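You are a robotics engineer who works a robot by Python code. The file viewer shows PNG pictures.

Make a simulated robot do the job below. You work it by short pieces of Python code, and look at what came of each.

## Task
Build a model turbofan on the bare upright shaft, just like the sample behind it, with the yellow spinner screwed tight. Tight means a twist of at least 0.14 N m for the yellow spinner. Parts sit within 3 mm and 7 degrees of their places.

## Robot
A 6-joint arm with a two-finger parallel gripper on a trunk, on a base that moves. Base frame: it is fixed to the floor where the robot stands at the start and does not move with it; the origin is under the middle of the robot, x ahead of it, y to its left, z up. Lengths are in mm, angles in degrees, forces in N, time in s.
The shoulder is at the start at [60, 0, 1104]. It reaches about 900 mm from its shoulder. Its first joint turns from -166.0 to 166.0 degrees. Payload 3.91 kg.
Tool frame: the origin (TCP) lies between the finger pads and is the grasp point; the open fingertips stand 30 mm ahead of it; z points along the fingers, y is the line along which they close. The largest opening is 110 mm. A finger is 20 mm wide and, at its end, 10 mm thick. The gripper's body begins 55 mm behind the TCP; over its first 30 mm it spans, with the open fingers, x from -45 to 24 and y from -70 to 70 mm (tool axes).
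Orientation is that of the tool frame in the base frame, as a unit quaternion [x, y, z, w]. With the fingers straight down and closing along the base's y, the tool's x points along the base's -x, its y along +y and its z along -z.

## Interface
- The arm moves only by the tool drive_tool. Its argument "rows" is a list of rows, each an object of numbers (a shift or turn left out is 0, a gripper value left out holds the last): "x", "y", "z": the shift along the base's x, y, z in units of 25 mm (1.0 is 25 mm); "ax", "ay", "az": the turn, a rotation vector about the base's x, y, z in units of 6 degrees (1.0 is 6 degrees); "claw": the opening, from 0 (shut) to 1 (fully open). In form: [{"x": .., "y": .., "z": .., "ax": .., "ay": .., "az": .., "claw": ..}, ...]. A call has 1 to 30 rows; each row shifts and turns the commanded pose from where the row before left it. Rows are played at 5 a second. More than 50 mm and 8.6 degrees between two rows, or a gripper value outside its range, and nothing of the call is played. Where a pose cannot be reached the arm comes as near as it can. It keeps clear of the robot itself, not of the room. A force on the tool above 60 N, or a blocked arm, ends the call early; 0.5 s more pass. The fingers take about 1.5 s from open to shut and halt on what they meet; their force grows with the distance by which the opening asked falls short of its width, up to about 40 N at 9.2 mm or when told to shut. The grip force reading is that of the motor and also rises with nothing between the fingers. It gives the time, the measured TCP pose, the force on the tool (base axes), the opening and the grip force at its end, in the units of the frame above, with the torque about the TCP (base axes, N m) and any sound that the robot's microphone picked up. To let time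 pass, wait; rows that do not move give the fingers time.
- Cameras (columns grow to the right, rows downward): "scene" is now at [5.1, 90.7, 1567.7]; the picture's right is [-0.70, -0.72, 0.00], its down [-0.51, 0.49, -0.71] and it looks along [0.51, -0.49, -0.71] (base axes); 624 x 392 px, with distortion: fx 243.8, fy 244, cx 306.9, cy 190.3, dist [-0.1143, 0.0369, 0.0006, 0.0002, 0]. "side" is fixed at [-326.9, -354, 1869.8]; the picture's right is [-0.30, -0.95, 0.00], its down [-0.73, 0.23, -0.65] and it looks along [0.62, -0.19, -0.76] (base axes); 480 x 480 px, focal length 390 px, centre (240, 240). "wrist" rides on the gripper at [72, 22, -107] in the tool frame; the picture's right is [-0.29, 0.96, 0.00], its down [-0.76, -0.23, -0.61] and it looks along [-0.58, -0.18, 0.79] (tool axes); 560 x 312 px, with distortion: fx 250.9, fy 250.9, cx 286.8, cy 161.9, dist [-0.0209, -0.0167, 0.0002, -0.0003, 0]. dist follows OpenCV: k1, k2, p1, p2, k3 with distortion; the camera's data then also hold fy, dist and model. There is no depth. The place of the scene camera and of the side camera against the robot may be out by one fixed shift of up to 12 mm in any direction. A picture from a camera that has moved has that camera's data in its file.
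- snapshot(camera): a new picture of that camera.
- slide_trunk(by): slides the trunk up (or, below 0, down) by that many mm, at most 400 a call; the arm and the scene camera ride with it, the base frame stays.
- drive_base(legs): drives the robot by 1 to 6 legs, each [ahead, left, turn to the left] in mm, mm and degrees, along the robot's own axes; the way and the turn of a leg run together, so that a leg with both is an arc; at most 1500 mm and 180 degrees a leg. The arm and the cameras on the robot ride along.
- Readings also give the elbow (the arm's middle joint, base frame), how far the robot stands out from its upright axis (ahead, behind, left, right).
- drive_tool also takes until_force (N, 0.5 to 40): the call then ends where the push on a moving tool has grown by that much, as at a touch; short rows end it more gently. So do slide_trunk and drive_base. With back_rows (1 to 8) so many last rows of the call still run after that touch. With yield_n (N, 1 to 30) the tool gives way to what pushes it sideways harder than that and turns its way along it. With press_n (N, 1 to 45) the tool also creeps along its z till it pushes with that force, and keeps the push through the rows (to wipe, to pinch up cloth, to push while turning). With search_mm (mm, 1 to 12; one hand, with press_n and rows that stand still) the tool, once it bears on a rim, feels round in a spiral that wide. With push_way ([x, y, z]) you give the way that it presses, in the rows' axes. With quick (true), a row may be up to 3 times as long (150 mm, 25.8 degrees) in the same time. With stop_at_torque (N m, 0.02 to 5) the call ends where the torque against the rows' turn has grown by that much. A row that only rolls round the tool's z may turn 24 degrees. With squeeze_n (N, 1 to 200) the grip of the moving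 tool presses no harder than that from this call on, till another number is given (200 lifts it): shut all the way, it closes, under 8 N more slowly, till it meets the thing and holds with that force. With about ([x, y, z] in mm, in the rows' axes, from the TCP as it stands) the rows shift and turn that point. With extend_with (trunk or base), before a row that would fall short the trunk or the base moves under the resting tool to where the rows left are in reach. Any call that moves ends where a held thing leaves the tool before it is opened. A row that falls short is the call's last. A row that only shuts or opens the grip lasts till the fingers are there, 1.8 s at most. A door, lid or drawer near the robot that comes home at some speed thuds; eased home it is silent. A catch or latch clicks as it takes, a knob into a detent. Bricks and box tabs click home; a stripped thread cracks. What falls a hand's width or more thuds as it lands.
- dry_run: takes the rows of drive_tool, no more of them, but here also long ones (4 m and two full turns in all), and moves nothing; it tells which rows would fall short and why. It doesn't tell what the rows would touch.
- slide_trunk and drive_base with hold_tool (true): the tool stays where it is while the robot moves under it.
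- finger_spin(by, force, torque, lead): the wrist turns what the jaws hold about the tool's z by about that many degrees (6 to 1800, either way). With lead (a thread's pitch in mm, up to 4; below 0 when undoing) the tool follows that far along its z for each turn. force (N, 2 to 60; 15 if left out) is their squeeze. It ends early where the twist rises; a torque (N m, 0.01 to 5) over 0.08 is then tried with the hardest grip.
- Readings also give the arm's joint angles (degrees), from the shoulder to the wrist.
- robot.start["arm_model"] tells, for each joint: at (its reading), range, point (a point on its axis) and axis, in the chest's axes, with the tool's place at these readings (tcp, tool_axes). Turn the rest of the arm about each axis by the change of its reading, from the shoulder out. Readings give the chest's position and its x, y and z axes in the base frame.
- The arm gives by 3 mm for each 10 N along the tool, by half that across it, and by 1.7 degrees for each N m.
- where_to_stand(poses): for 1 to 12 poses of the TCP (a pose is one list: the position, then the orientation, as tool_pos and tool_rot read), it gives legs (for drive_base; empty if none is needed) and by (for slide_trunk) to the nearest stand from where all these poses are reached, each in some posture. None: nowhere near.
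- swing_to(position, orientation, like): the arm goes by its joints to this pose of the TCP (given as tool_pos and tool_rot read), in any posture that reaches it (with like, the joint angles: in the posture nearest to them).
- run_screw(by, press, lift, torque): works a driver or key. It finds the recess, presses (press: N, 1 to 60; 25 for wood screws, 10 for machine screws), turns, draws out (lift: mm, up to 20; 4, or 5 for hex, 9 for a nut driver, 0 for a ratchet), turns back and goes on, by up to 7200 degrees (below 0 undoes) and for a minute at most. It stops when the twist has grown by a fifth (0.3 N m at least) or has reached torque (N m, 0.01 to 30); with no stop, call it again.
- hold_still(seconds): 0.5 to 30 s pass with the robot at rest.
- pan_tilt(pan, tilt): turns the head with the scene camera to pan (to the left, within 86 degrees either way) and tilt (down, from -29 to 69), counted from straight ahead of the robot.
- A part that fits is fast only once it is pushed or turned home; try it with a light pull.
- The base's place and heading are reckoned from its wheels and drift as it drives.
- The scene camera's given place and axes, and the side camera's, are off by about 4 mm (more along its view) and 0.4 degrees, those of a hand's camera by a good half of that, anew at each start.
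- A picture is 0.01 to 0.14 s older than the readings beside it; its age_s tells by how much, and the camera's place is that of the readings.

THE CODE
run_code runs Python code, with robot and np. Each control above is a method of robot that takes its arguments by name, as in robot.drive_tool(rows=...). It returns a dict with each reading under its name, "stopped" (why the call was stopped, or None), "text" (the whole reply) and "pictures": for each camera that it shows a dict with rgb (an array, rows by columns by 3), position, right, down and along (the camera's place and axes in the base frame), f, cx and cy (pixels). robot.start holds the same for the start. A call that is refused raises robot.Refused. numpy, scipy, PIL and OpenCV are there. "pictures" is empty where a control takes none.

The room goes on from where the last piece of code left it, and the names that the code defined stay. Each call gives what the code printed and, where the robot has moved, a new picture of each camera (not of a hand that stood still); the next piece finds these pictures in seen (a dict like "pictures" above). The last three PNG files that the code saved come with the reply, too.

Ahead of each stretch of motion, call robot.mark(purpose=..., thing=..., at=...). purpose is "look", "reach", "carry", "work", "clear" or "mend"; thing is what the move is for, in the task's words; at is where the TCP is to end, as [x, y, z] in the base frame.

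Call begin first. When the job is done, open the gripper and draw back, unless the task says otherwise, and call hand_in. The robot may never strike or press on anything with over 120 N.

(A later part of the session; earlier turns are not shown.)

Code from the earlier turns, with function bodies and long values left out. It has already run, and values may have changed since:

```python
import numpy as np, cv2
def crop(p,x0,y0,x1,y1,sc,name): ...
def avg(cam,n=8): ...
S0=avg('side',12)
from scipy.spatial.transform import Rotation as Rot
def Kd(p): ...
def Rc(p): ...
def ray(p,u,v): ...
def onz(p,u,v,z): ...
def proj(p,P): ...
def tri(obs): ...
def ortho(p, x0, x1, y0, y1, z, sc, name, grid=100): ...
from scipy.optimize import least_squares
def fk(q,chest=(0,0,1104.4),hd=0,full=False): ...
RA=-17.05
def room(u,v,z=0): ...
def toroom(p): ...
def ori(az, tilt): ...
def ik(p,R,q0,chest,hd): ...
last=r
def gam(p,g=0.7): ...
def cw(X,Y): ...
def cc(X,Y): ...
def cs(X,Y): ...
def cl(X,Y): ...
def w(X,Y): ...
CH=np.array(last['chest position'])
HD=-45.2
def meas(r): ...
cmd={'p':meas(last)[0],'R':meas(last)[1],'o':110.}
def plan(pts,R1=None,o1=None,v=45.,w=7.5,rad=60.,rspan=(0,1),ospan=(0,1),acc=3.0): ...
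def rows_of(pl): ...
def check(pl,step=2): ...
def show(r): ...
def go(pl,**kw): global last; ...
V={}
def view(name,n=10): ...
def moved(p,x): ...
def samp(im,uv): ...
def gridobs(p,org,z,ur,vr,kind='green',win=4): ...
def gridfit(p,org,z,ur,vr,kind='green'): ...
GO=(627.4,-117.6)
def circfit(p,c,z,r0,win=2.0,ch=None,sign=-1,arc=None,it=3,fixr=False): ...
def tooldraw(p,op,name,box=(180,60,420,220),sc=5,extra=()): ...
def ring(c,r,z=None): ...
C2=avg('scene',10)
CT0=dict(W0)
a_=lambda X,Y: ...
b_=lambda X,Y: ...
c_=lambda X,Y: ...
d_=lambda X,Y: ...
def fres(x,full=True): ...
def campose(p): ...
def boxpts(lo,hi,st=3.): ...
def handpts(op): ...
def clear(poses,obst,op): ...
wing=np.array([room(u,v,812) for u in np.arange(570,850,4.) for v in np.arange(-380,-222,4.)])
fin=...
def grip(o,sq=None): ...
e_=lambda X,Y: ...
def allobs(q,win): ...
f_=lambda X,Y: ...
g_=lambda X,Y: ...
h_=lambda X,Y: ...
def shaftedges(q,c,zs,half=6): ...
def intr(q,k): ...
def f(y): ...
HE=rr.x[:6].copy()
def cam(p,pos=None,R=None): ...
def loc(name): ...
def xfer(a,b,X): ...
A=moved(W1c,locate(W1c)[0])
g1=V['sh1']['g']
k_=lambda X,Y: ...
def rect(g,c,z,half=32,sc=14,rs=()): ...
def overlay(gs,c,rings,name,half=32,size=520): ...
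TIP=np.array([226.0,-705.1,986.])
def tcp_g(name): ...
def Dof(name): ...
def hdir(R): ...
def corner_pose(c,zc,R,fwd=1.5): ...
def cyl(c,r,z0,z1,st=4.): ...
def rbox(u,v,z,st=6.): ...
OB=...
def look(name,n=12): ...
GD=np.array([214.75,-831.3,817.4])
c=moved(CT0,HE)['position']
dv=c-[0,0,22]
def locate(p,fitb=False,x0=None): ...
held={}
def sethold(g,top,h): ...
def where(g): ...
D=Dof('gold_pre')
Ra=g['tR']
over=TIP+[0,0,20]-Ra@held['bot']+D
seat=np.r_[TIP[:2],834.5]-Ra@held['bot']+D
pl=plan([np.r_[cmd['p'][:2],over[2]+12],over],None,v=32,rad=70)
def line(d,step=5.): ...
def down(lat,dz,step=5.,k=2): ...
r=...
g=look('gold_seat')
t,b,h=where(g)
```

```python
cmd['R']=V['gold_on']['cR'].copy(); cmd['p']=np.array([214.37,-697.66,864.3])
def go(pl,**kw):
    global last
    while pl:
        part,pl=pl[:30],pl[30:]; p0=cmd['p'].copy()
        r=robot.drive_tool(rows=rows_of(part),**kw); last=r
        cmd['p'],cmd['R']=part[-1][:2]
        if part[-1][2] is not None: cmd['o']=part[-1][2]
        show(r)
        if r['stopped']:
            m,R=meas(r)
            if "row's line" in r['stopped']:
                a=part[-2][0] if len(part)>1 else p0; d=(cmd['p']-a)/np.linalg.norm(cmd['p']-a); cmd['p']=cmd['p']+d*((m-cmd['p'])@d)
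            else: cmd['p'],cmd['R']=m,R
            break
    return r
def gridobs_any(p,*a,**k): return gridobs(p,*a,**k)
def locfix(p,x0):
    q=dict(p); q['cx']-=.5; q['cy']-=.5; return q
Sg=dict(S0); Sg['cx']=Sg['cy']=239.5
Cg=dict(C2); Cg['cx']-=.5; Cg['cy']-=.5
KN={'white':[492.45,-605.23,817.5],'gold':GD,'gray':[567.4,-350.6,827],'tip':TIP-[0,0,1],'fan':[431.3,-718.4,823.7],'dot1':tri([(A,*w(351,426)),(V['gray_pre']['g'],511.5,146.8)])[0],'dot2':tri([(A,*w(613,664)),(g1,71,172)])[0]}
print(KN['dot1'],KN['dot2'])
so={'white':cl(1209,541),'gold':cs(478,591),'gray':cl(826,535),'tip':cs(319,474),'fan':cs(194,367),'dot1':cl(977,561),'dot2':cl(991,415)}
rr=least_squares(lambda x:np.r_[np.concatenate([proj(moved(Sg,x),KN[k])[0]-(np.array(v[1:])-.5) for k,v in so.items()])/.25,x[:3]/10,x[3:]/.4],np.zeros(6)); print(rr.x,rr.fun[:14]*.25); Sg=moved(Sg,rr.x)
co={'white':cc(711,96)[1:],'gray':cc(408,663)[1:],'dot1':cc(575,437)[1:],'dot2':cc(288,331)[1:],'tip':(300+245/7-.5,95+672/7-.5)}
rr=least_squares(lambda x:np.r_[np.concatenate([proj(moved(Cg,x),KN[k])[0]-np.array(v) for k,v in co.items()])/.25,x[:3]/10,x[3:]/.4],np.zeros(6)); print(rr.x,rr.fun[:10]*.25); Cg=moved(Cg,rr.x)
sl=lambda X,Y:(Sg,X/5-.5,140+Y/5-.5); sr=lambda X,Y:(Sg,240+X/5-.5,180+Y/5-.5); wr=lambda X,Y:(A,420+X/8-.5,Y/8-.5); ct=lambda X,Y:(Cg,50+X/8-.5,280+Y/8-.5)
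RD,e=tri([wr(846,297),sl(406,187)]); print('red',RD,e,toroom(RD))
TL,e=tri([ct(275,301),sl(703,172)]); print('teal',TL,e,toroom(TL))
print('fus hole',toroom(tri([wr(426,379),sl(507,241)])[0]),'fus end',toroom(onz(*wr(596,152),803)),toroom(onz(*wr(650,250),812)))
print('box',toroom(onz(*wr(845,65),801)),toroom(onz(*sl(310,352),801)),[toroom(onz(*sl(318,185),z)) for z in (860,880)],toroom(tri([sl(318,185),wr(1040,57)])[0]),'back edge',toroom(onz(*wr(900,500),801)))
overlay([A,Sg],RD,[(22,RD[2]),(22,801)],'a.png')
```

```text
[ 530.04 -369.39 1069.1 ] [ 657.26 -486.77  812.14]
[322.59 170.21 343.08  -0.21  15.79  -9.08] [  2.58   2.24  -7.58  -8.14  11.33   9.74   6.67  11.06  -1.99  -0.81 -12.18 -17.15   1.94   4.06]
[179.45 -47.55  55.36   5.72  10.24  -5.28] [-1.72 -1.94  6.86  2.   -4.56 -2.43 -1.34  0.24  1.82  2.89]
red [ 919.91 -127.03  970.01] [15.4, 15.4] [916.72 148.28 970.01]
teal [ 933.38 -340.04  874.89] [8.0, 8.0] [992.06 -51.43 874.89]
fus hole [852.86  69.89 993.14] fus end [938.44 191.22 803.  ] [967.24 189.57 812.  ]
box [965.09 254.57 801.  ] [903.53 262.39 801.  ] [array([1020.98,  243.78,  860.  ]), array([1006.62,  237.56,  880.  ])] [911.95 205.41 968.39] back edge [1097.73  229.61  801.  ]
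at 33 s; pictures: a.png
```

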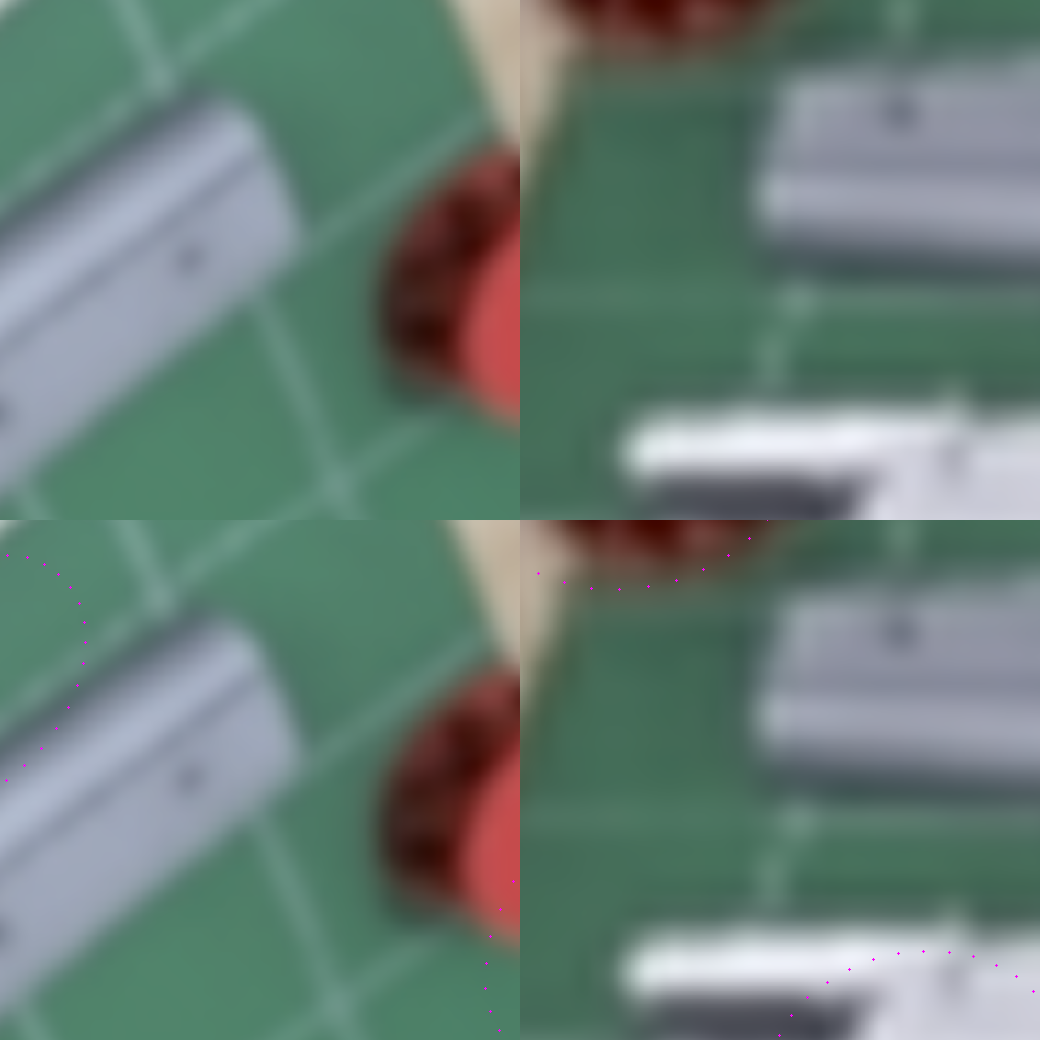

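```python
KN['dot1']=onz(A,*w(351,426),812.1)
Sg=dict(S0); Sg['cx']=Sg['cy']=239.5
Cg=dict(C2); Cg['cx']-=.5; Cg['cy']-=.5
rr=least_squares(lambda x:np.r_[np.concatenate([proj(moved(Sg,x),KN[k])[0]-(np.array(v[1:])-.5) for k,v in so.items()])/.25,x[:3]/10,x[3:]/.4],np.zeros(6)); print(rr.x,rr.fun[:14]*.25); Sg=moved(Sg,rr.x)
rr=least_squares(lambda x:np.r_[np.concatenate([proj(moved(Cg,x),KN[k])[0]-np.array(v) for k,v in co.items()])/.25,x[:3]/10,x[3:]/.4],np.zeros(6)); print(rr.x,rr.fun[:10]*.25); Cg=moved(Cg,rr.x); XC=rr.x
RD,e=tri([wr(846,297),sl(406,187)]); print('red',RD,e,toroom(RD))
TL,e=tri([ct(275,301),sl(703,172)]); print('teal',TL,e,toroom(TL),onz(*ct(275,301),817.5),onz(*sl(703,172),817.5))
print('fus hole',toroom(tri([wr(426,379),sl(507,241)])[0]),'fus end',toroom(onz(*wr(596,152),803)),toroom(onz(*wr(650,250),812)))
print('box',toroom(onz(*wr(845,65),801)),toroom(onz(*sl(310,352),801)),[toroom(onz(*sl(318,185),z)) for z in (860,880)],toroom(tri([sl(318,185),wr(1040,57)])[0]),'back edge',toroom(onz(*wr(900,500),801)))
overlay([A,Sg],RD,[(22,RD[2]),(22,801)],'a.png',half=40)
```

```text
[ 8.61 -2.48 11.02  0.12  0.49  0.72] [-0.02  0.19  0.1   0.13  0.05 -0.12  0.14 -0.24 -0.32 -0.15 -0.07  0.14  0.09  0.07]
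[ 2.53 13.12  3.57  0.28  0.07  0.34] [ 0.07  0.1   0.04  0.04 -0.03 -0.09 -0.08  0.03 -0.01 -0.06]
red [1031.59  -82.67  821.59] [0.3, 0.3] [1010.49  223.43  821.59]
teal [ 996.18 -317.78  809.87] [0.7, 0.7] [1045.57  -11.73  809.87] [ 990.08 -316.4   817.5 ] [ 985.91 -317.66  817.5 ]
fus hole [957.34 130.22 811.86] fus end [938.44 191.22 803.  ] [967.24 189.57 812.  ]
box [965.09 254.57 801.  ] [842.91 258.49 801.  ] [array([968.36, 269.17, 860.  ]), array([945.47, 255.39, 880.  ])] [943.55 253.13 881.2 ] back edge [1097.73  229.61  801.  ]
at 33 s; pictures: a.png
```

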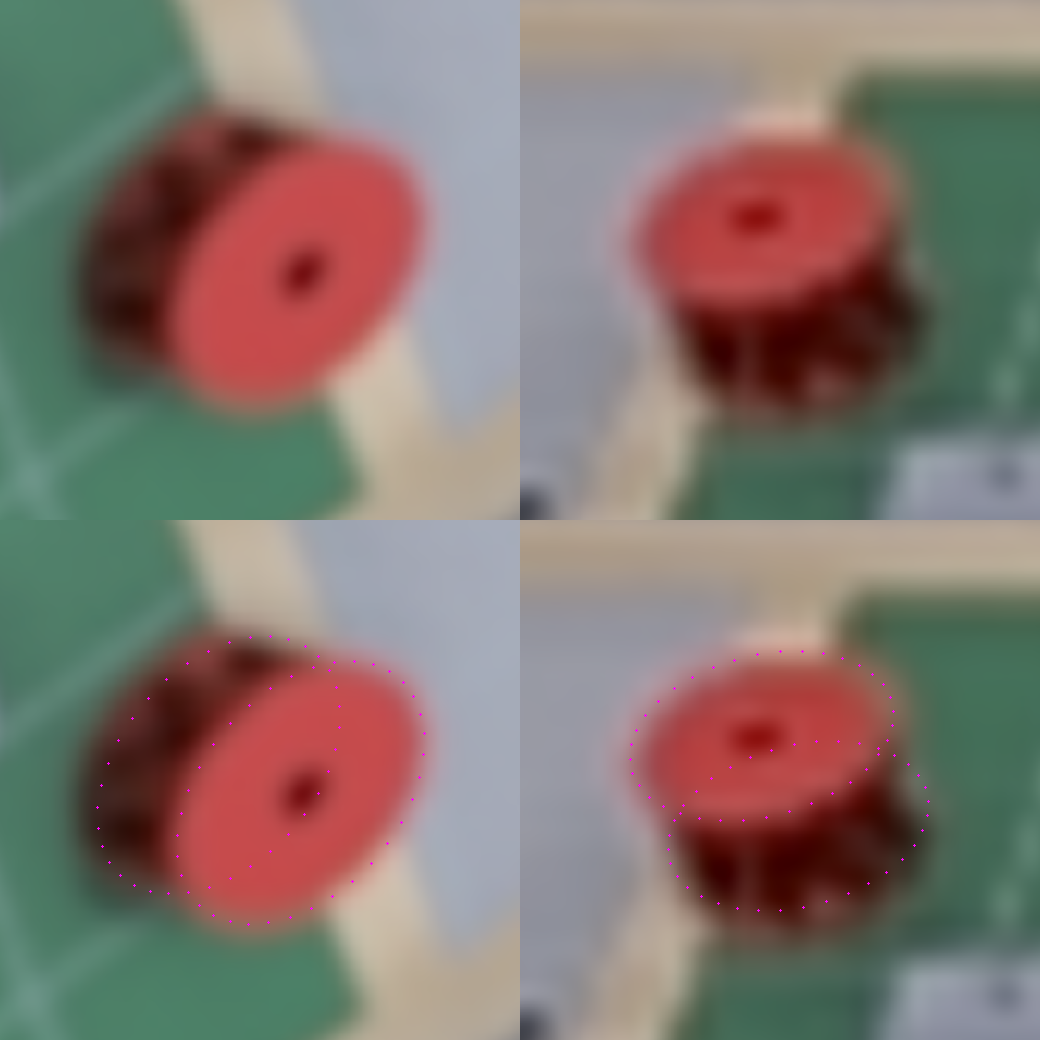

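```python
RD=onz(*wr(846,297),827); print(RD,toroom(RD))
OB.update(fin=fin,wing=wing,box=rbox((840,970),(252,430),(801,883)),fus=rbox((830,975),(-200,200),(801,822)),wall=rbox((1105,1111),(-300,400),(801,1300),10),
  poster2=np.array([room(885+t*130,v,801+t*280) for v in np.arange(-620,-170,8.) for t in np.linspace(0,1,40)]),spinner=cyl(room(297,-548),14,801,835),stack=cyl(TIP,24,810,853))
print(toroom(onz(*sl(885,315),801)),toroom(tri([(Sg,174,122),(Cg,81,225)])[0]))
Rg=ori(63+RA,45); D=np.array([1.5,0,-1.]); tg=corner_pose(RD,805,Rg,5)
h0=hdir(cmd['R'])
o0=cmd['o']; cmd['o']=62
pl=plan([cmd['p']-h0*55+[0,0,50],room(420,-400,985),tg+D+room(-40,-50,140),tg+D+[0,0,45]],Rg,62,v=46,rad=[35,120,90],rspan=(.1,.8))
cmd['o']=o0
print(len(pl),clear([(p-D,R) for p,R,o in pl]+[(tg,Rg)],OB,62)); check(pl)
print(ik(tg,Rg,[-49,88,31,49,31,109],CH,HD))
```

```text
[1026.93  -83.82  827.  ] [1006.37  220.96  827.  ]
[ 886.74 -179.58  801.  ] [1038.09 -186.01 1062.66]
28 {'shaft': {'fing': 26.9, 'body': 36.4, 'cam': 20.2}, 'engine': {'fing': 70.9, 'body': 70.5, 'cam': 171.4}, 'poster': {'fing': 136.9, 'body': 191.9, 'cam': 192.7}, 'fin': {'fing': 88.8, 'body': 117.9, 'cam': 244.4}, 'wing': {'fing': 140.5, 'body': 175.0, 'cam': 285.1}, 'box': {'fing': 5.9, 'body': 35.8, 'cam': 99.2}, 'fus': {'fing': 11.5, 'body': 18.1, 'cam': 133.1}, 'wall': {'fing': 57.5, 'body': 53.2, 'cam': 68.9}, 'poster2': {'fing': 171.2, 'body': 141.2, 'cam': 211.4}, 'spinner': {'fing': 87.2, 'body': 56.2, 'cam': 177.5}, 'stack': {'fing': 6.4, 'body': 65.8, 'cam': 141.1}, 'lowest': {'fing': 804.8, 'body': 840.1, 'cam': 949.3}}
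0 [ 209.58 -694.66  869.44] [71.35 56.29 94.55 65.34 47.12 41.39] dq 1.3 0.0
2 [ 178.09 -665.45  911.09] [77.07 49.45 97.79 58.88 51.4  43.76] dq 4.5 0.0
4 [ 220.71 -594.43  946.44] [ 77.4   38.21 112.98  59.74  50.77  38.46] dq 7.1 0.0
6 [ 277.97 -527.72  971.34] [ 74.46  28.33 125.42  58.67  51.39  34.41] dq 6.0 0.0
8 [ 349.44 -471.8   982.29] [ 63.93  21.18 135.37  61.79  49.85  31.7 ] dq 6.5 0.0
10 [ 428.87 -426.25  982.24] [ 42.76  18.78 140.78  73.05  45.41  29.98] dq 11.8 0.0
12 [ 509.19 -382.2   980.71] [ 16.4   20.02 139.99  87.22  40.54  30.46] dq 13.2 0.0
14 [ 589.5  -338.15  979.18] [ -5.55  24.06 132.94  94.19  36.85  34.79] dq 10.0 0.0
16 [ 669.82 -294.1   977.65] [-20.22  29.93 121.49  91.2   34.89  43.62] dq 6.5 0.0
18 [ 750.13 -250.05  976.11] [-29.96  37.03 107.18  82.22  34.88  55.73] dq 7.5 0.0
20 [ 830.45 -206.    974.58] [-36.9   45.13  90.62  71.4   36.56  69.5 ] dq 8.5 0.0
22 [ 910.56 -161.89  970.81] [-42.7   54.02  72.86  61.71  36.91  85.35] dq 9.1 0.0
24 [ 980.63 -120.63  931.8 ] [-46.95  66.99  53.53  54.44  37.28  97.41] dq 9.6 0.0
26 [1011.44 -100.14  883.4 ] [-48.73  77.    41.39  51.86  37.31 101.75] dq 4.7 0.0
27 [1014.97  -97.73  877.07] [-48.92  78.33  39.7   51.44  37.4  102.4 ] dq 1.7 0.0
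every row is in reach
(array([-48.8 ,  83.62,  37.23,  54.5 ,  35.79,  98.52]), np.float64(1.3697193174830718e-05))
at 33 s; pictures: scene, wrist, side
```

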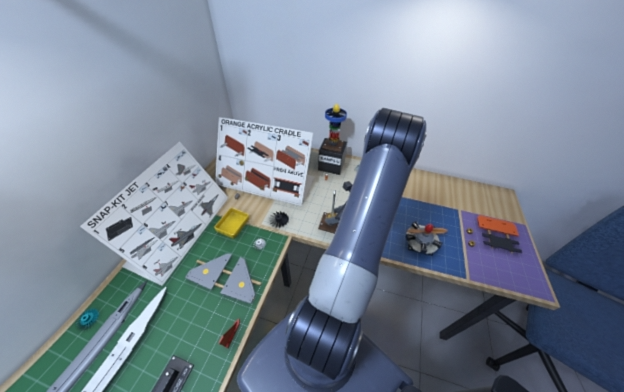

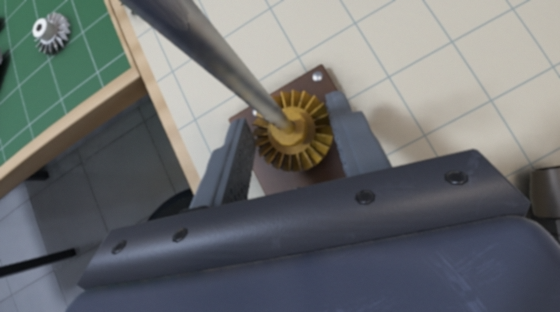

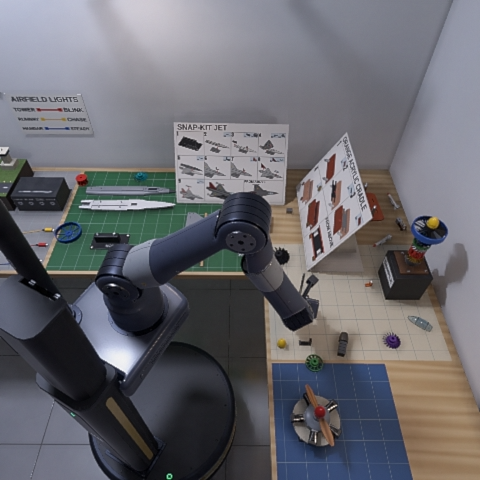

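```python
def release(thing,op,back,up):
    end=cmd['p']-hdir(cmd['R'])*back+[0,0,up]
    robot.mark(purpose='clear',thing=thing,at=end.tolist())
    return go([(cmd['p'],cmd['R'],op)]+plan([end],v=30,acc=1.5))
r=release('gold turbine',62,42,42)
robot.mark(purpose='reach',thing='red combustor',at=(tg+D).tolist())
pl=plan([room(385,-490,965),room(560,-330,980),tg+D+room(-40,-50,140),tg+D+[0,0,45]],Rg,60,v=46,rad=[70,120,90],rspan=(0,.8))
print(len(pl),{k:v for k,v in clear([(p-D,R) for p,R,o in pl],OB,62).items() if min(v.values())<60})
if min(clear([(p-D,R) for p,R,o in pl],{'s':OB['shaft']},62)['s'].values())>15:
    r=go(pl)
    g=look('red_pre')
    print(tri([wr(846,297),(g,*proj(g,circfit(g,RD,827,4,3,sign=1)[0])[0])]))
    crop(gam(g),120,20,440,220,4,'a.png')
```

```text
t 34.8 pos [ 181.6 -676.6  905.6] err [ 2.83 -1.23 -0.7 ] [-0.02, 0.31, -0.08] F [0.8, -0.1, -0.1] T [0.0, -0.02, 0.03] open 62.5 grip 0.0 q [75.9, 50.7, 0.0, 96.2, 59.4, 50.9, 44.5] chest [240.9, -200.1, 1102.8] stopped None
  >> joints allow a turn about the tool's z of: [120.0, -210.0]
27 {'shaft': {'fing': 28.9, 'body': 73.4, 'cam': 74.7}, 'box': {'fing': 5.9, 'body': 60.2, 'cam': 137.9}, 'fus': {'fing': 41.2, 'body': 63.1, 'cam': 176.7}, 'wall': {'fing': 57.5, 'body': 53.2, 'cam': 68.9}, 'stack': {'fing': 40.0, 'body': 120.7, 'cam': 185.9}}
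t 41.3 pos [1017.9 -101.3  878. ] err [ 2.93 -3.57  0.93] [0.12, 0.22, 0.01] F [0.1, -0.7, 0.0] T [-0.01, -0.01, 0.01] open 59.0 grip 0.0 q [-48.6, 78.3, 0.0, 39.8, 51.8, 37.6, 101.9] chest [242.3, -199.1, 1104.3] stopped None
  >> joints allow a turn about the tool's z of: [70.0, -270.0]
Traceback (most recent call last):
  File "code29", line 6, in look
    avg('wrist',6); view(name,n); p,g=loc(name)
                                      ~~~^^^^^^
  File "code25", line 8, in loc
    p=cam(V[name]); x,_=locate(p); g=moved(p,x); V[name]['g']=g; V[name]['x']=x; return p,g
                        ~~~~~~^^^
  File "code31", line 14, in locate
    rr=least_squares(f,x,loss='cauchy',f_scale=.15); x=rr.x
  File "code31", line 13, in f
    return np.r_[np.concatenate(out),y[3:6]*.3]
                 ~~~~~~~~~~~~~~^^^^^
ValueError: need at least one array to concatenate
at 41 s; pictures: scene, wrist, side
```

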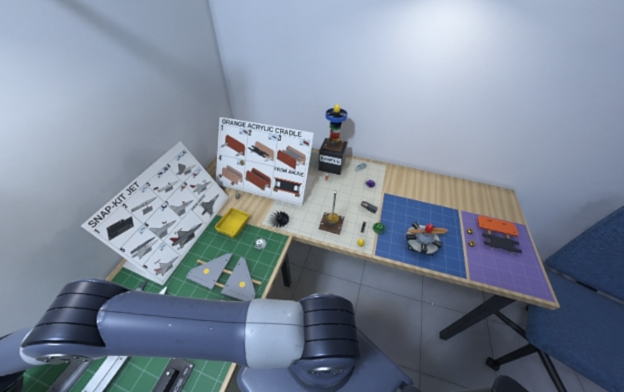

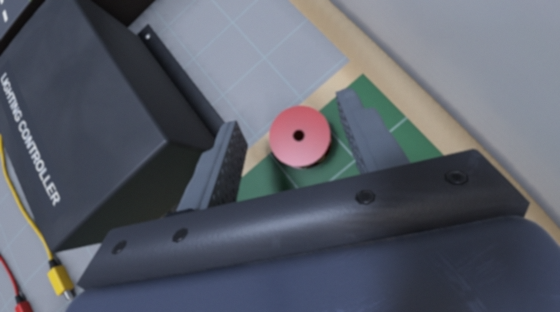

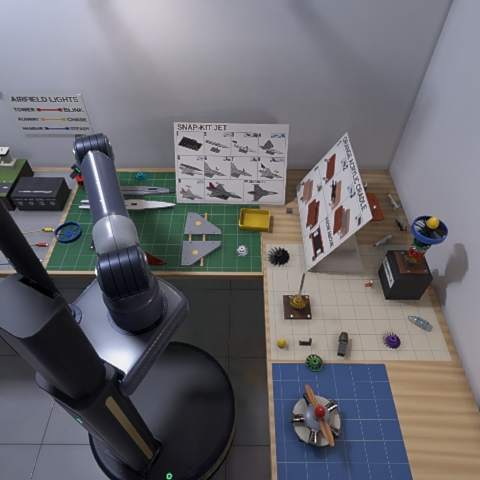

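```python
def lookc(name,n=12):
    avg('wrist',6); p=cam(view(name,n)); print('  reading',campose(V[name])[0]-cmd['p']); return p
p=lookc('red_pre')
for z in (822,826,830):
    h=circfit(p,onz(p,298.5,135,z),z,4,2.5,sign=1); print(h,circfit(p,h[0],z,22,3,ch=(1,-1,0)))
for z in (798,802):
    a,b,c=onz(p,233.5,23,z),onz(p,272,67,z),onz(p,226,90,z); print(np.linalg.norm(a-b),np.linalg.norm(c-b))
print('box corner',toroom(onz(p,165,141,880)),'tab',toroom(onz(p,148,24,803)),toroom(onz(p,220,117,803)))
crop(gam(p),120,0,440,220,4,'a.png')
S4=avg('side',10); C4=avg('scene',10); crop(gam(S4),270,260,330,330,14,'b.png'); crop(gam(C4),305,95,365,240,7,'c.png')
```

```text
reading [ 2.43 -1.63 -1.03]
(array([1028.46,  -84.18,  822.  ]), 3.95, 0.03) (array([1028.23,  -84.65,  822.  ]), 23.16, 0.11)
(array([1028.09,  -85.18,  826.  ]), 3.86, 0.03) (array([1027.86,  -85.64,  826.  ]), 22.64, 0.11)
(array([1027.71,  -86.18,  830.  ]), 3.78, 0.03) (array([1027.48,  -86.64,  830.  ]), 22.13, 0.1)
61.05064516636768 46.68747448789068
59.85543783855505 45.77345938660986
box corner [947.97 253.62 880.  ] tab [966.65 416.47 803.  ] [966.46 285.09 803.  ]
at 41 s; pictures: a.png, b.png, c.png
```

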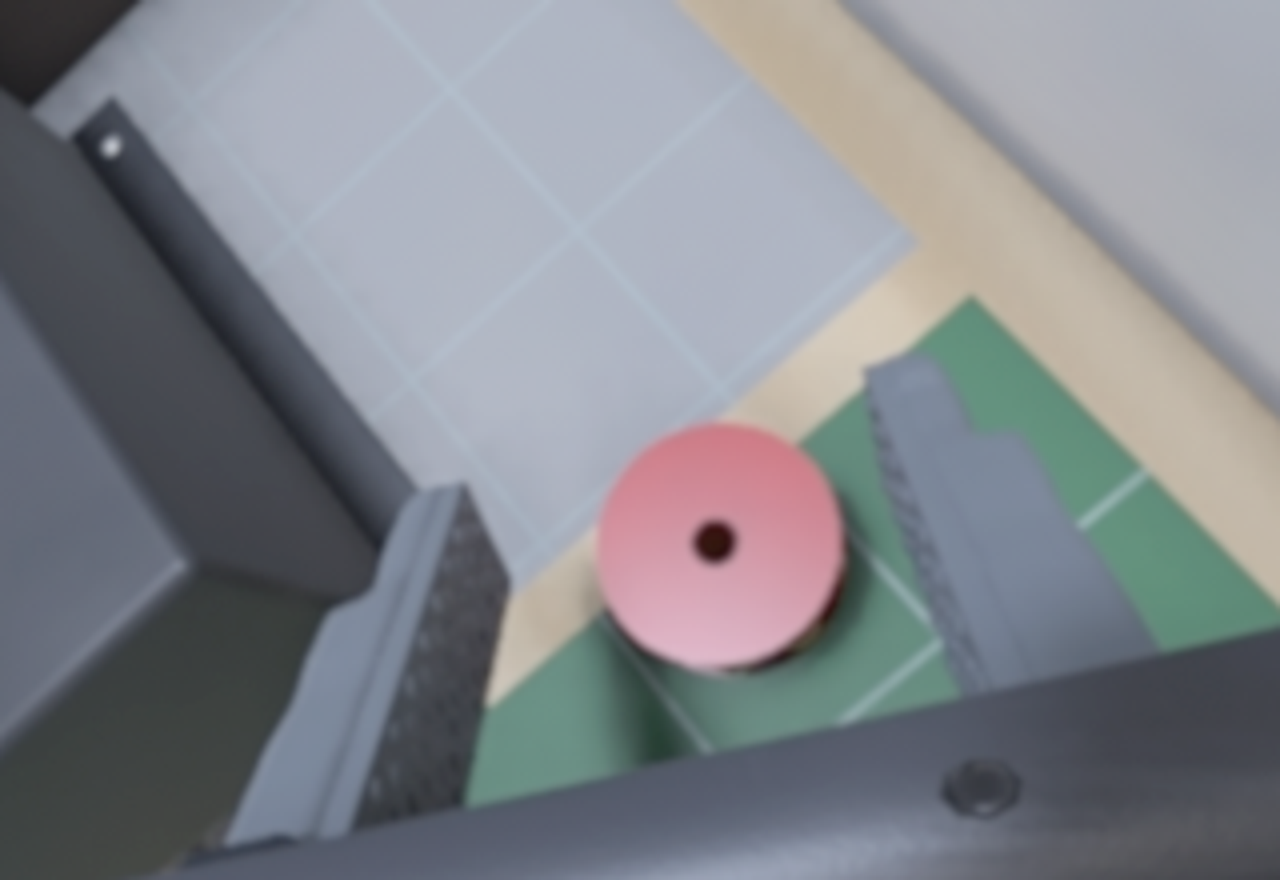

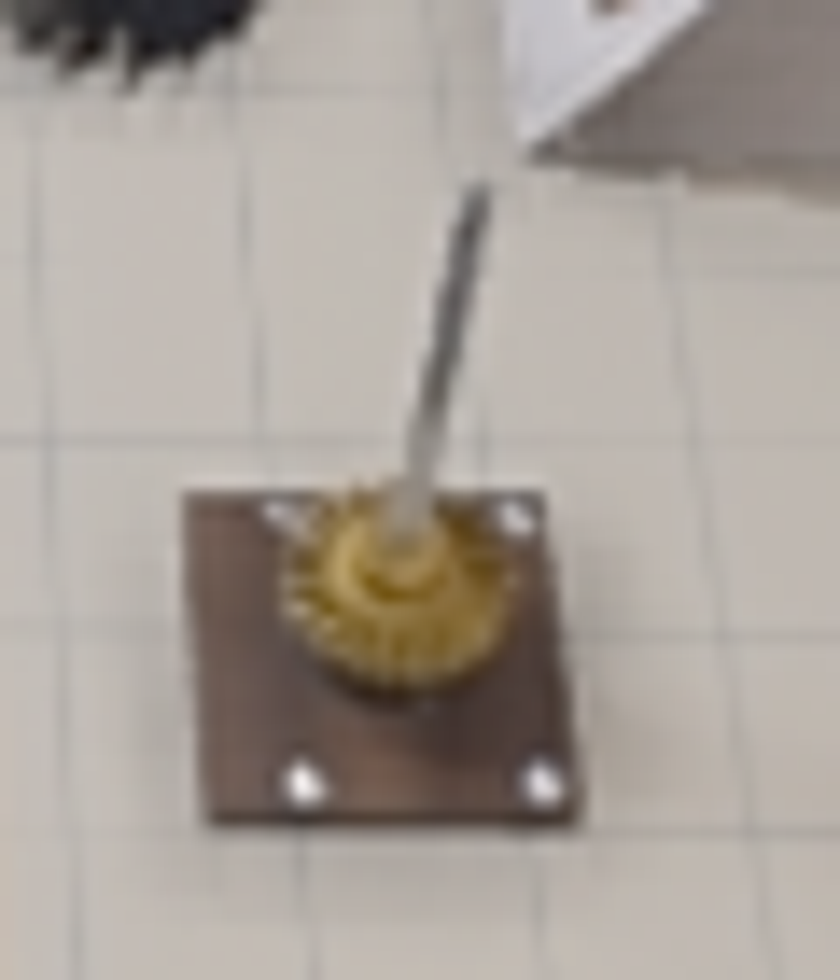

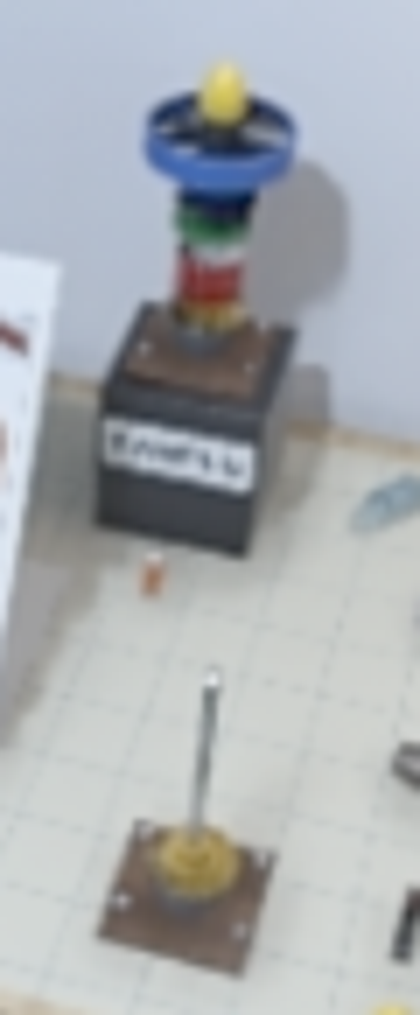

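```python
m_=lambda X,Y:(120+X/4-.5,Y/4-.5)
for z in (798,802):
    Q=[onz(p,*m_(*a),z) for a in [(452,92),(578,230),(296,236),(412,383),(722,388)]]
    print(z,[round(np.linalg.norm(Q[i]-Q[j]),2) for i,j in [(0,1),(0,2),(1,3),(2,3),(1,4)]])
Q=[onz(p,*m_(*a),800) for a in [(452,92),(578,230),(296,236),(412,383),(722,388)]]
sp=np.mean([np.linalg.norm(Q[i]-Q[j]) for i,j in [(0,1),(0,2),(1,3),(2,3),(1,4)]])
zm=p['position'][2]-(p['position'][2]-800)*50/sp; print('mat z',zm)
OB['box']=np.vstack([rbox((840,949),(252,430),(801,882),4),rbox((949,968),(252,430),(801,805),4)])
RDc=np.array([1028.0,-85.2,826]); tg=corner_pose(RDc,max(zm,799.5)+2,Rg,1)
print({k:v for k,v in clear([(tg+[0,0,z],Rg) for z in (0,15,30,45)],OB,56).items() if min(v.values())<60})
pl=plan([tg],None,54,v=20,acc=2)
r=go(pl+[(pl[-1][0],pl[-1][1],37.5)])
p2=lookc('red_held')
for z in (822,824,826,828,830):
    h=circfit(p2,RDc,z,4,2.5,sign=1); h1=circfit(p,RDc,z,4,2.5,sign=1); print(h,circfit(p2,h[0],z,22.6,3,ch=(1,-1,0))[1],circfit(p,h1[0],z,22.6,3,ch=(1,-1,0))[1],h1[0])
crop(gam(p2),120,0,440,220,4,'a.png')
```

```text
798 [np.float64(49.53), np.float64(50.3), np.float64(50.86), np.float64(50.3), np.float64(50.88)]
802 [np.float64(48.56), np.float64(49.31), np.float64(49.87), np.float64(49.31), np.float64(49.88)]
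mat z 799.51553283053
{'box': {'fing': 13.3, 'body': 32.8, 'cam': 105.3}, 'fus': {'fing': 9.9, 'body': 14.7, 'cam': 130.6}, 'wall': {'fing': 57.0, 'body': 50.2, 'cam': 65.7}}
t 43.2 pos [1021.   -97.1  830.3] err [ 3.68 -0.86  0.71] [0.12, -0.05, -0.02] F [-0.4, 0.1, 1.2] T [0.0, 0.0, -0.03] open 42.1 grip 19.0 q [-48.8, 84.3, 0.0, 35.7, 54.0, 36.3, 99.3] chest [242.3, -199.1, 1104.3] stopped None
  >> joints allow a turn about the tool's z of: [70.0, -270.0]
  reading [ 1.82 -0.72 -0.71]
(array([1027.85,  -84.04,  822.  ]), 4.19, 0.02) 23.18 23.16 [1028.46  -84.18  822.  ]
(array([1027.64,  -84.7 ,  824.  ]), 4.13, 0.02) 22.83 22.9 [1028.27  -84.68  824.  ]
(array([1027.43,  -85.35,  826.  ]), 4.07, 0.02) 22.48 22.64 [1028.09  -85.18  826.  ]
(array([1027.22,  -86.01,  828.  ]), 4.0, 0.02) 22.13 22.39 [1027.9   -85.68  828.  ]
(array([1027.  ,  -86.67,  830.  ]), 3.94, 0.02) 21.78 22.13 [1027.71  -86.18  830.  ]
at 43 s; pictures: scene, wrist, side, a.png
```

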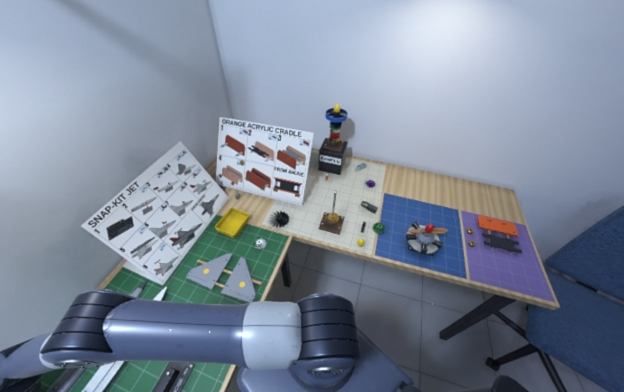

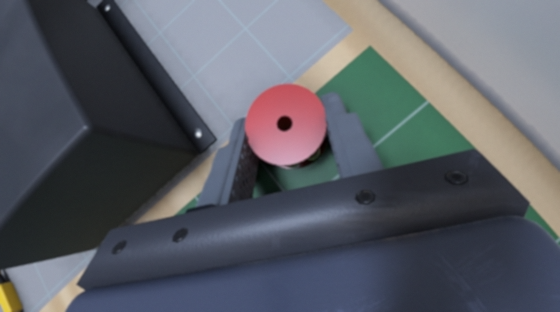

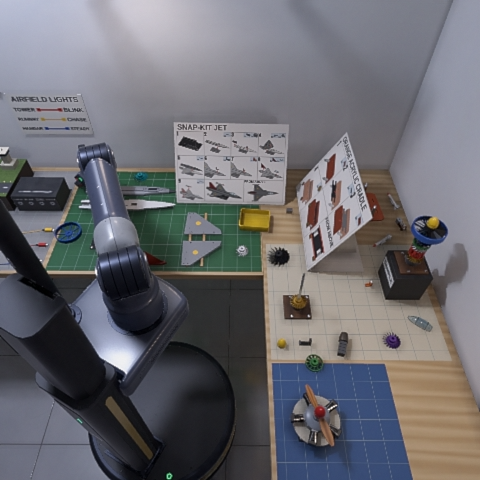

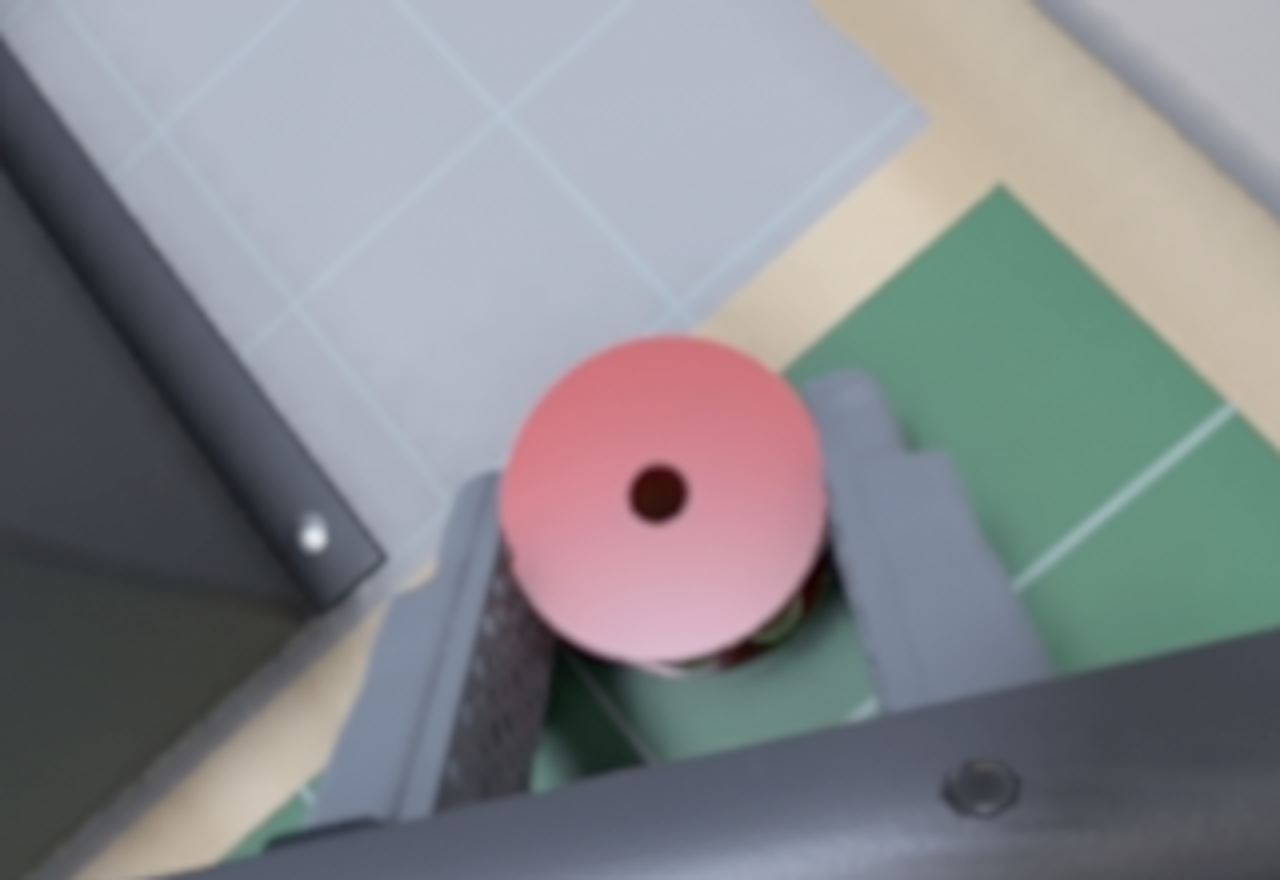

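```python
import inspect
def gridobs2(p,org,z,ur,vr,win):
    q=dict(p); rgb=p['rgb'].astype(float); ok=(rgb[...,2]>rgb[...,0]+5)&(rgb.min(2)>115)
    gg=rgb[...,1]*1.6-100; q['rgb']=np.dstack([gg-30*ok,gg,gg]); return gridobs(q,org,z,ur,vr,'green',win)
YO=toroom(onz(p,*m_(578,230),800))[:2]; print(YO)
xs=[np.array([-1.5,0,1,0,0,0.]),np.array([-1.5,0,1,0,0,0.])]; yo=np.zeros(2)
for win in (6,5,5):
    OO=[(gridobs(moved(q,x),GO,801,(900,1080),(100,222),'green',win),gridobs2(moved(q,x),YO,801,(970,1075),(240,450),win)) for q,x in zip((p,p2),xs)]
    def f(y):
        out=[]
        for j,(q,o) in enumerate(zip((p,p2),OO)):
            q=moved(q,y[6*j:6*j+6])
            for i,oo in enumerate(o):
                if len(oo): X,U,N=oo; out.append(((proj(q,X+(room(*y[12:]) if i else 0))-U)*N).sum(1))
            out.append(y[6*j+3:6*j+6]*.5)
        return np.concatenate(out)
    rr=least_squares(f,np.r_[xs[0],xs[1],0,0],loss='cauchy',f_scale=.15); xs=[rr.x[:6],rr.x[6:12]]; YO=YO+rr.x[12:]
    print(rr.x,[[len(oo[0]) if len(oo) else 0 for oo in o] for o in OO],np.median(np.abs(rr.fun)))
ga,gb=moved(p,xs[0]),moved(p2,xs[1])
for z in (825,827,829,831):
    h=circfit(gb,RDc,z,4,3,sign=1); h1=circfit(ga,RDc,z,4,3,sign=1); print(h,circfit(gb,h[0],z,22.6,3,ch=(1,-1,0),arc=np.arange(-30,150,5))[1],circfit(ga,h1[0],z,22.6,3,ch=(1,-1,0),arc=np.arange(-30,150,5))[1],h1[0],onz(*wr(846,297),z),(xfer(gb,p2,h[0])-cmd['p'])@cmd['R'])
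print(held)
```

```text
[1030.3   301.88]
[-2.09  0.19  0.13  0.35  0.14  0.02 -2.08  0.89  0.5   0.38 -0.03  0.08 -3.02  0.32] [[2, 65], [5, 43]] 0.04656842108708559
[-2.05  0.45  0.44  0.27  0.12  0.02 -1.8   0.92  0.66  0.35 -0.    0.1   0.15  0.07] [[3, 54], [6, 37]] 0.03956167776757488
[-2.06  0.44  0.43  0.27  0.12  0.02 -1.79  0.92  0.67  0.34 -0.    0.1   0.   -0.  ] [[3, 54], [6, 37]] 0.03918634285511404
(array([1025.77,  -82.99,  825.  ]), 4.14, 0.02) 22.78 22.63 [1025.81  -83.5   825.  ] [1028.69  -83.27  825.  ] [ 7.02 -0.6  14.83]
(array([1025.56,  -83.66,  827.  ]), 4.07, 0.02) 22.43 22.38 [1025.62  -84.01  827.  ] [1026.93  -83.82  827.  ] [ 8.   -0.29 12.97]
(array([1025.35,  -84.33,  829.  ]), 4.01, 0.02) 22.08 22.12 [1025.44  -84.52  829.  ] [1025.17  -84.38  829.  ] [ 8.97  0.01 11.11]
(array([1025.14,  -85.  ,  831.  ]), 3.95, 0.01) 21.73 21.87 [1025.25  -85.03  831.  ] [1023.4   -84.93  831.  ] [9.95 0.32 9.26]
{'top': array([ 1.34,  0.02, 18.03]), 'bot': array([-9.72,  0.06, 30.13]), 'h': 16.4}
at 43 s; pictures: none, as the robot has not moved
```

```python
V['red_held']['g']=gb; gb['tp'],gb['tR']=tcp_g('red_held'); sethold(gb,[1025.35,-84.33,829],28.)
def upright(R):
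    """turn R by the least angle that makes the held part's axis upright"""
    a=R@(held['top']-held['bot']); a/=np.linalg.norm(a); return Rot.from_rotvec(np.cross(a,[0,0,1.])).as_matrix()@R
RERR=Rot.from_rotvec(np.radians([-.05,-.2,0])).as_matrix()
def carry(thing,az,tilt,seatz,vias,rad,rspan=(.15,.9),o=None,v=44,gap=20,dry=False):
    global D
    Ra=upright(ori(az+RA,tilt)); D=DS.copy()
    over=TIP+[0,0,gap]-Ra@held['bot']+D; seat=np.r_[TIP[:2],seatz]-Ra@held['bot']+D
    pl=plan(vias(over)+[over],RERR.T@Ra,v=v,rad=rad,rspan=rspan)
    cl=clear([(p-D,R) for p,R,_ in pl],OB,last['opening']); print(len(pl),{k:v for k,v in cl.items() if min(v.values())<40})
    print('on the way down',clear([(over-D+(seat-over)*t,Ra) for t in np.linspace(0,1,12)],{k:OB[k] for k in ('shaft','poster')},last['opening']))
    if dry: check(pl); return pl
    robot.mark(purpose='carry',thing=thing,at=seat.tolist())
    return go(([(cmd['p'],cmd['R'],o)] if o is not None else [])+pl)
DS=np.array([-.3,.3,-1.2])
r=carry('red combustor',-10,45,853.2,lambda ov:[cmd['p']+room(0,-15,150),room(560,-330,ov[2]+5)],[90,120],o=33)
g=look('red_over'); t,b,h=where(g)
tooldraw(g,0,'a.png',box=(220,70,380,200),sc=8,extra=[ring(TIP,2.6),ring(TIP,24,845),ring(b,4.1),ring(t,4.1),ring(t,22),ring(b,22)])
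```

```text
29 {'shaft': {'fing': 21.4, 'body': 79.1, 'cam': 168.8}, 'box': {'fing': 23.1, 'body': 35.5, 'cam': 112.1}, 'fus': {'fing': 13.1, 'body': 23.0, 'cam': 138.7}}
on the way down {'shaft': {'fing': 17.6, 'body': 33.2, 'cam': 29.9}, 'poster': {'fing': 128.7, 'body': 183.8, 'cam': 190.7}, 'lowest': {'fing': 854.3, 'body': 889.1, 'cam': 998.5}}
t 49.9 pos [ 214.5 -698.2 1032.8] err [ 1.45  0.13 -1.45] [-0.24, -0.22, -0.12] F [0.3, -0.2, -1.2] T [0.0, -0.02, 0.02] open 41.3 grip 38.9 q [72.0, 37.0, 0.0, 92.0, 52.3, 63.7, 60.1] chest [240.7, -199.5, 1103.4] stopped None
  >> joints allow a turn about the tool's z of: [110.0, -230.0]
  grid fit [-2.6   0.64 -0.46 -0.05 -0.34  0.06] [378, 247] 0.041
  D [ 1.86 -0.57  0.28] rot err [-0.05 -0.34  0.06]
  top [ 223.85 -704.21 1032.55] seen (array([ 223.99, -704.24, 1032.55]), 4.11, 0.03) bottom-tip [-2.08  0.89 18.55]
at 50 s; pictures: scene, wrist, side, a.png
```

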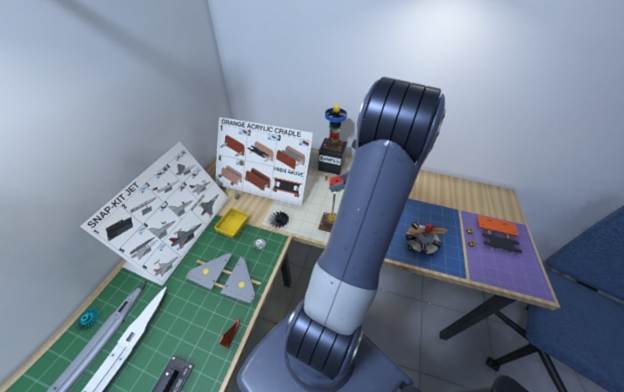

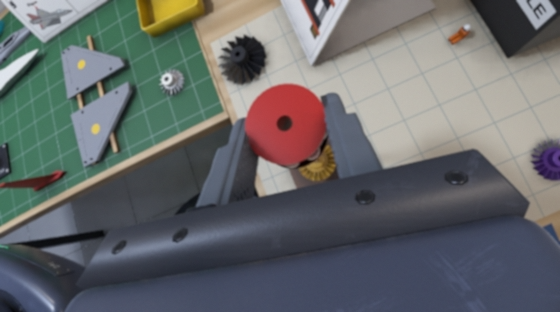

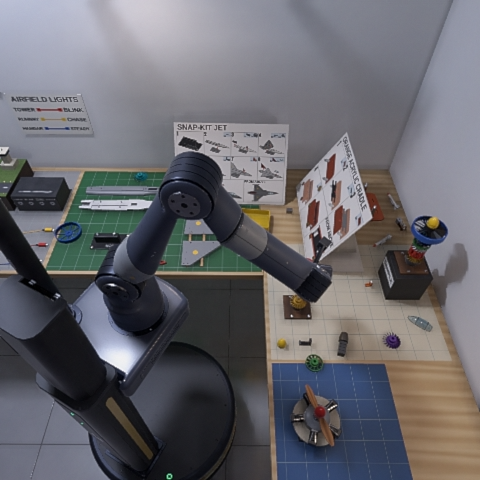

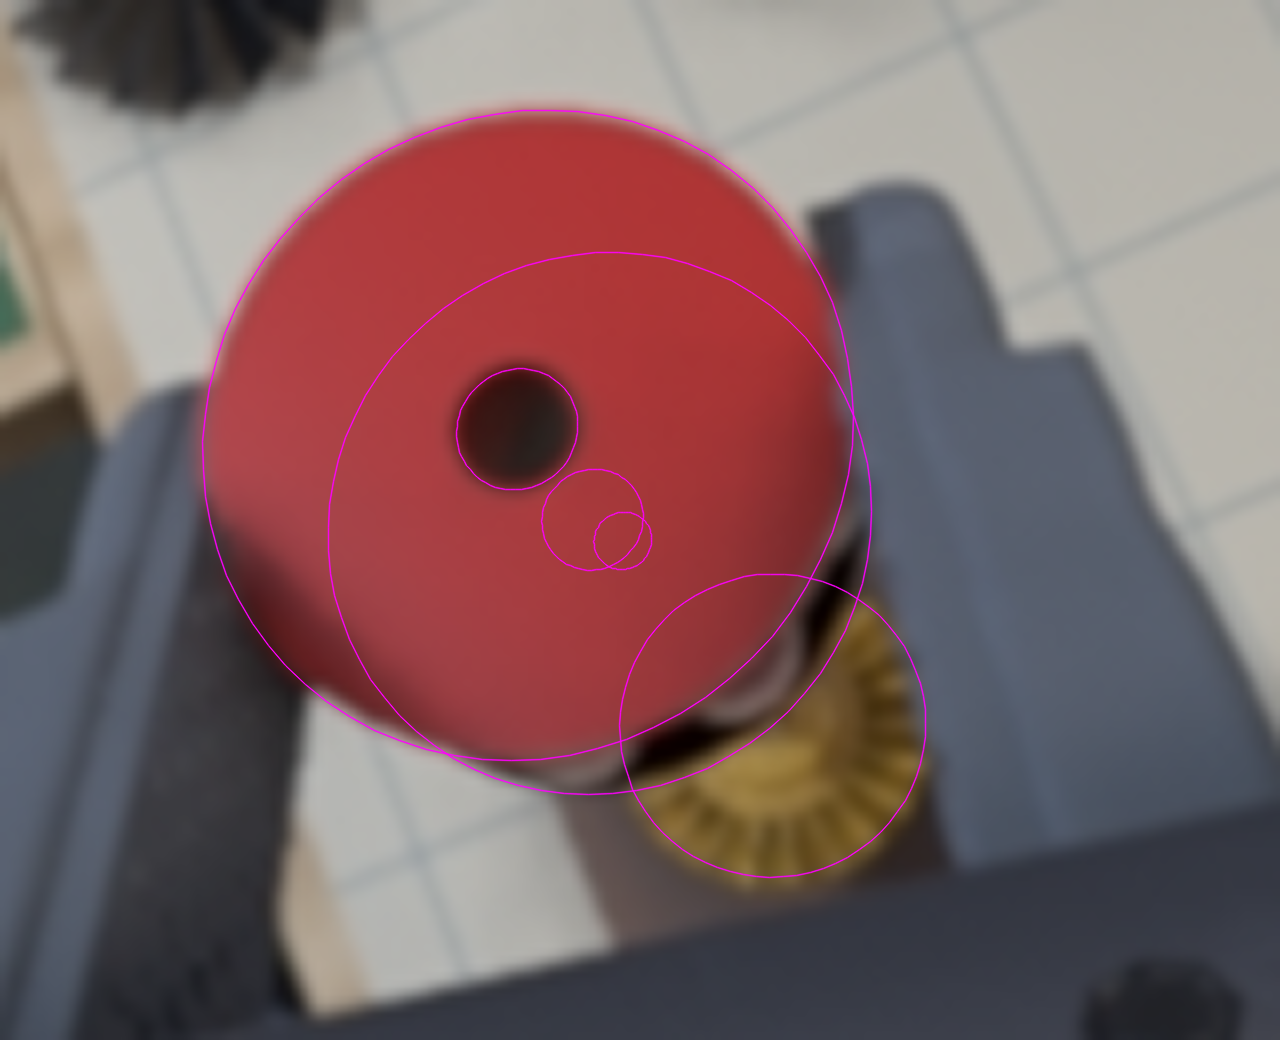

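```python
def thread(name,b,depth):
    if np.linalg.norm((TIP-b)[:2])>0.9:
        go(down(TIP-b,b[2]-TIP[2]-10,4.5,k=2))
        g=look(name+'_near'); t,b,h=where(g)
    if np.linalg.norm((TIP-b)[:2])>1.2: return None
    r=go(down(TIP-b,b[2]-TIP[2]+depth,k=1),until_force=6)
    g=look(name+'_on'); t,b,h=where(g)
    return g,t,b
res=thread('red',b,36)
if res:
    g,t,b=res
    tooldraw(g,0,'a.png',box=(220,70,380,200),sc=8,extra=[ring(TIP,2.6),ring(t,4.1),ring(t,22),ring(b,22)])
```

```text
t 51.5 pos [ 216.7 -698.1 1024.1] err [ 1.58  1.12 -1.6 ] [-0.24, -0.22, -0.12] F [0.9, -0.7, -0.7] T [0.01, -0.01, -0.05] open 41.3 grip 39.2 q [71.4, 37.8, 0.0, 92.5, 53.1, 62.6, 59.2] chest [240.7, -199.5, 1103.4] stopped None
  >> joints allow a turn about the tool's z of: [110.0, -230.0]
  grid fit [-0.54  0.48 -0.31 -0.05 -0.34  0.06] [362, 244] 0.044
  D [-0.19 -0.41  0.12] rot err [-0.05 -0.34  0.06]
  top [ 227.97 -705.26 1024.15] seen (array([ 228.11, -705.29, 1024.15]), 4.1, 0.02) bottom-tip [ 2.04 -0.16 10.15]
at 51 s; pictures: scene, wrist, side
```

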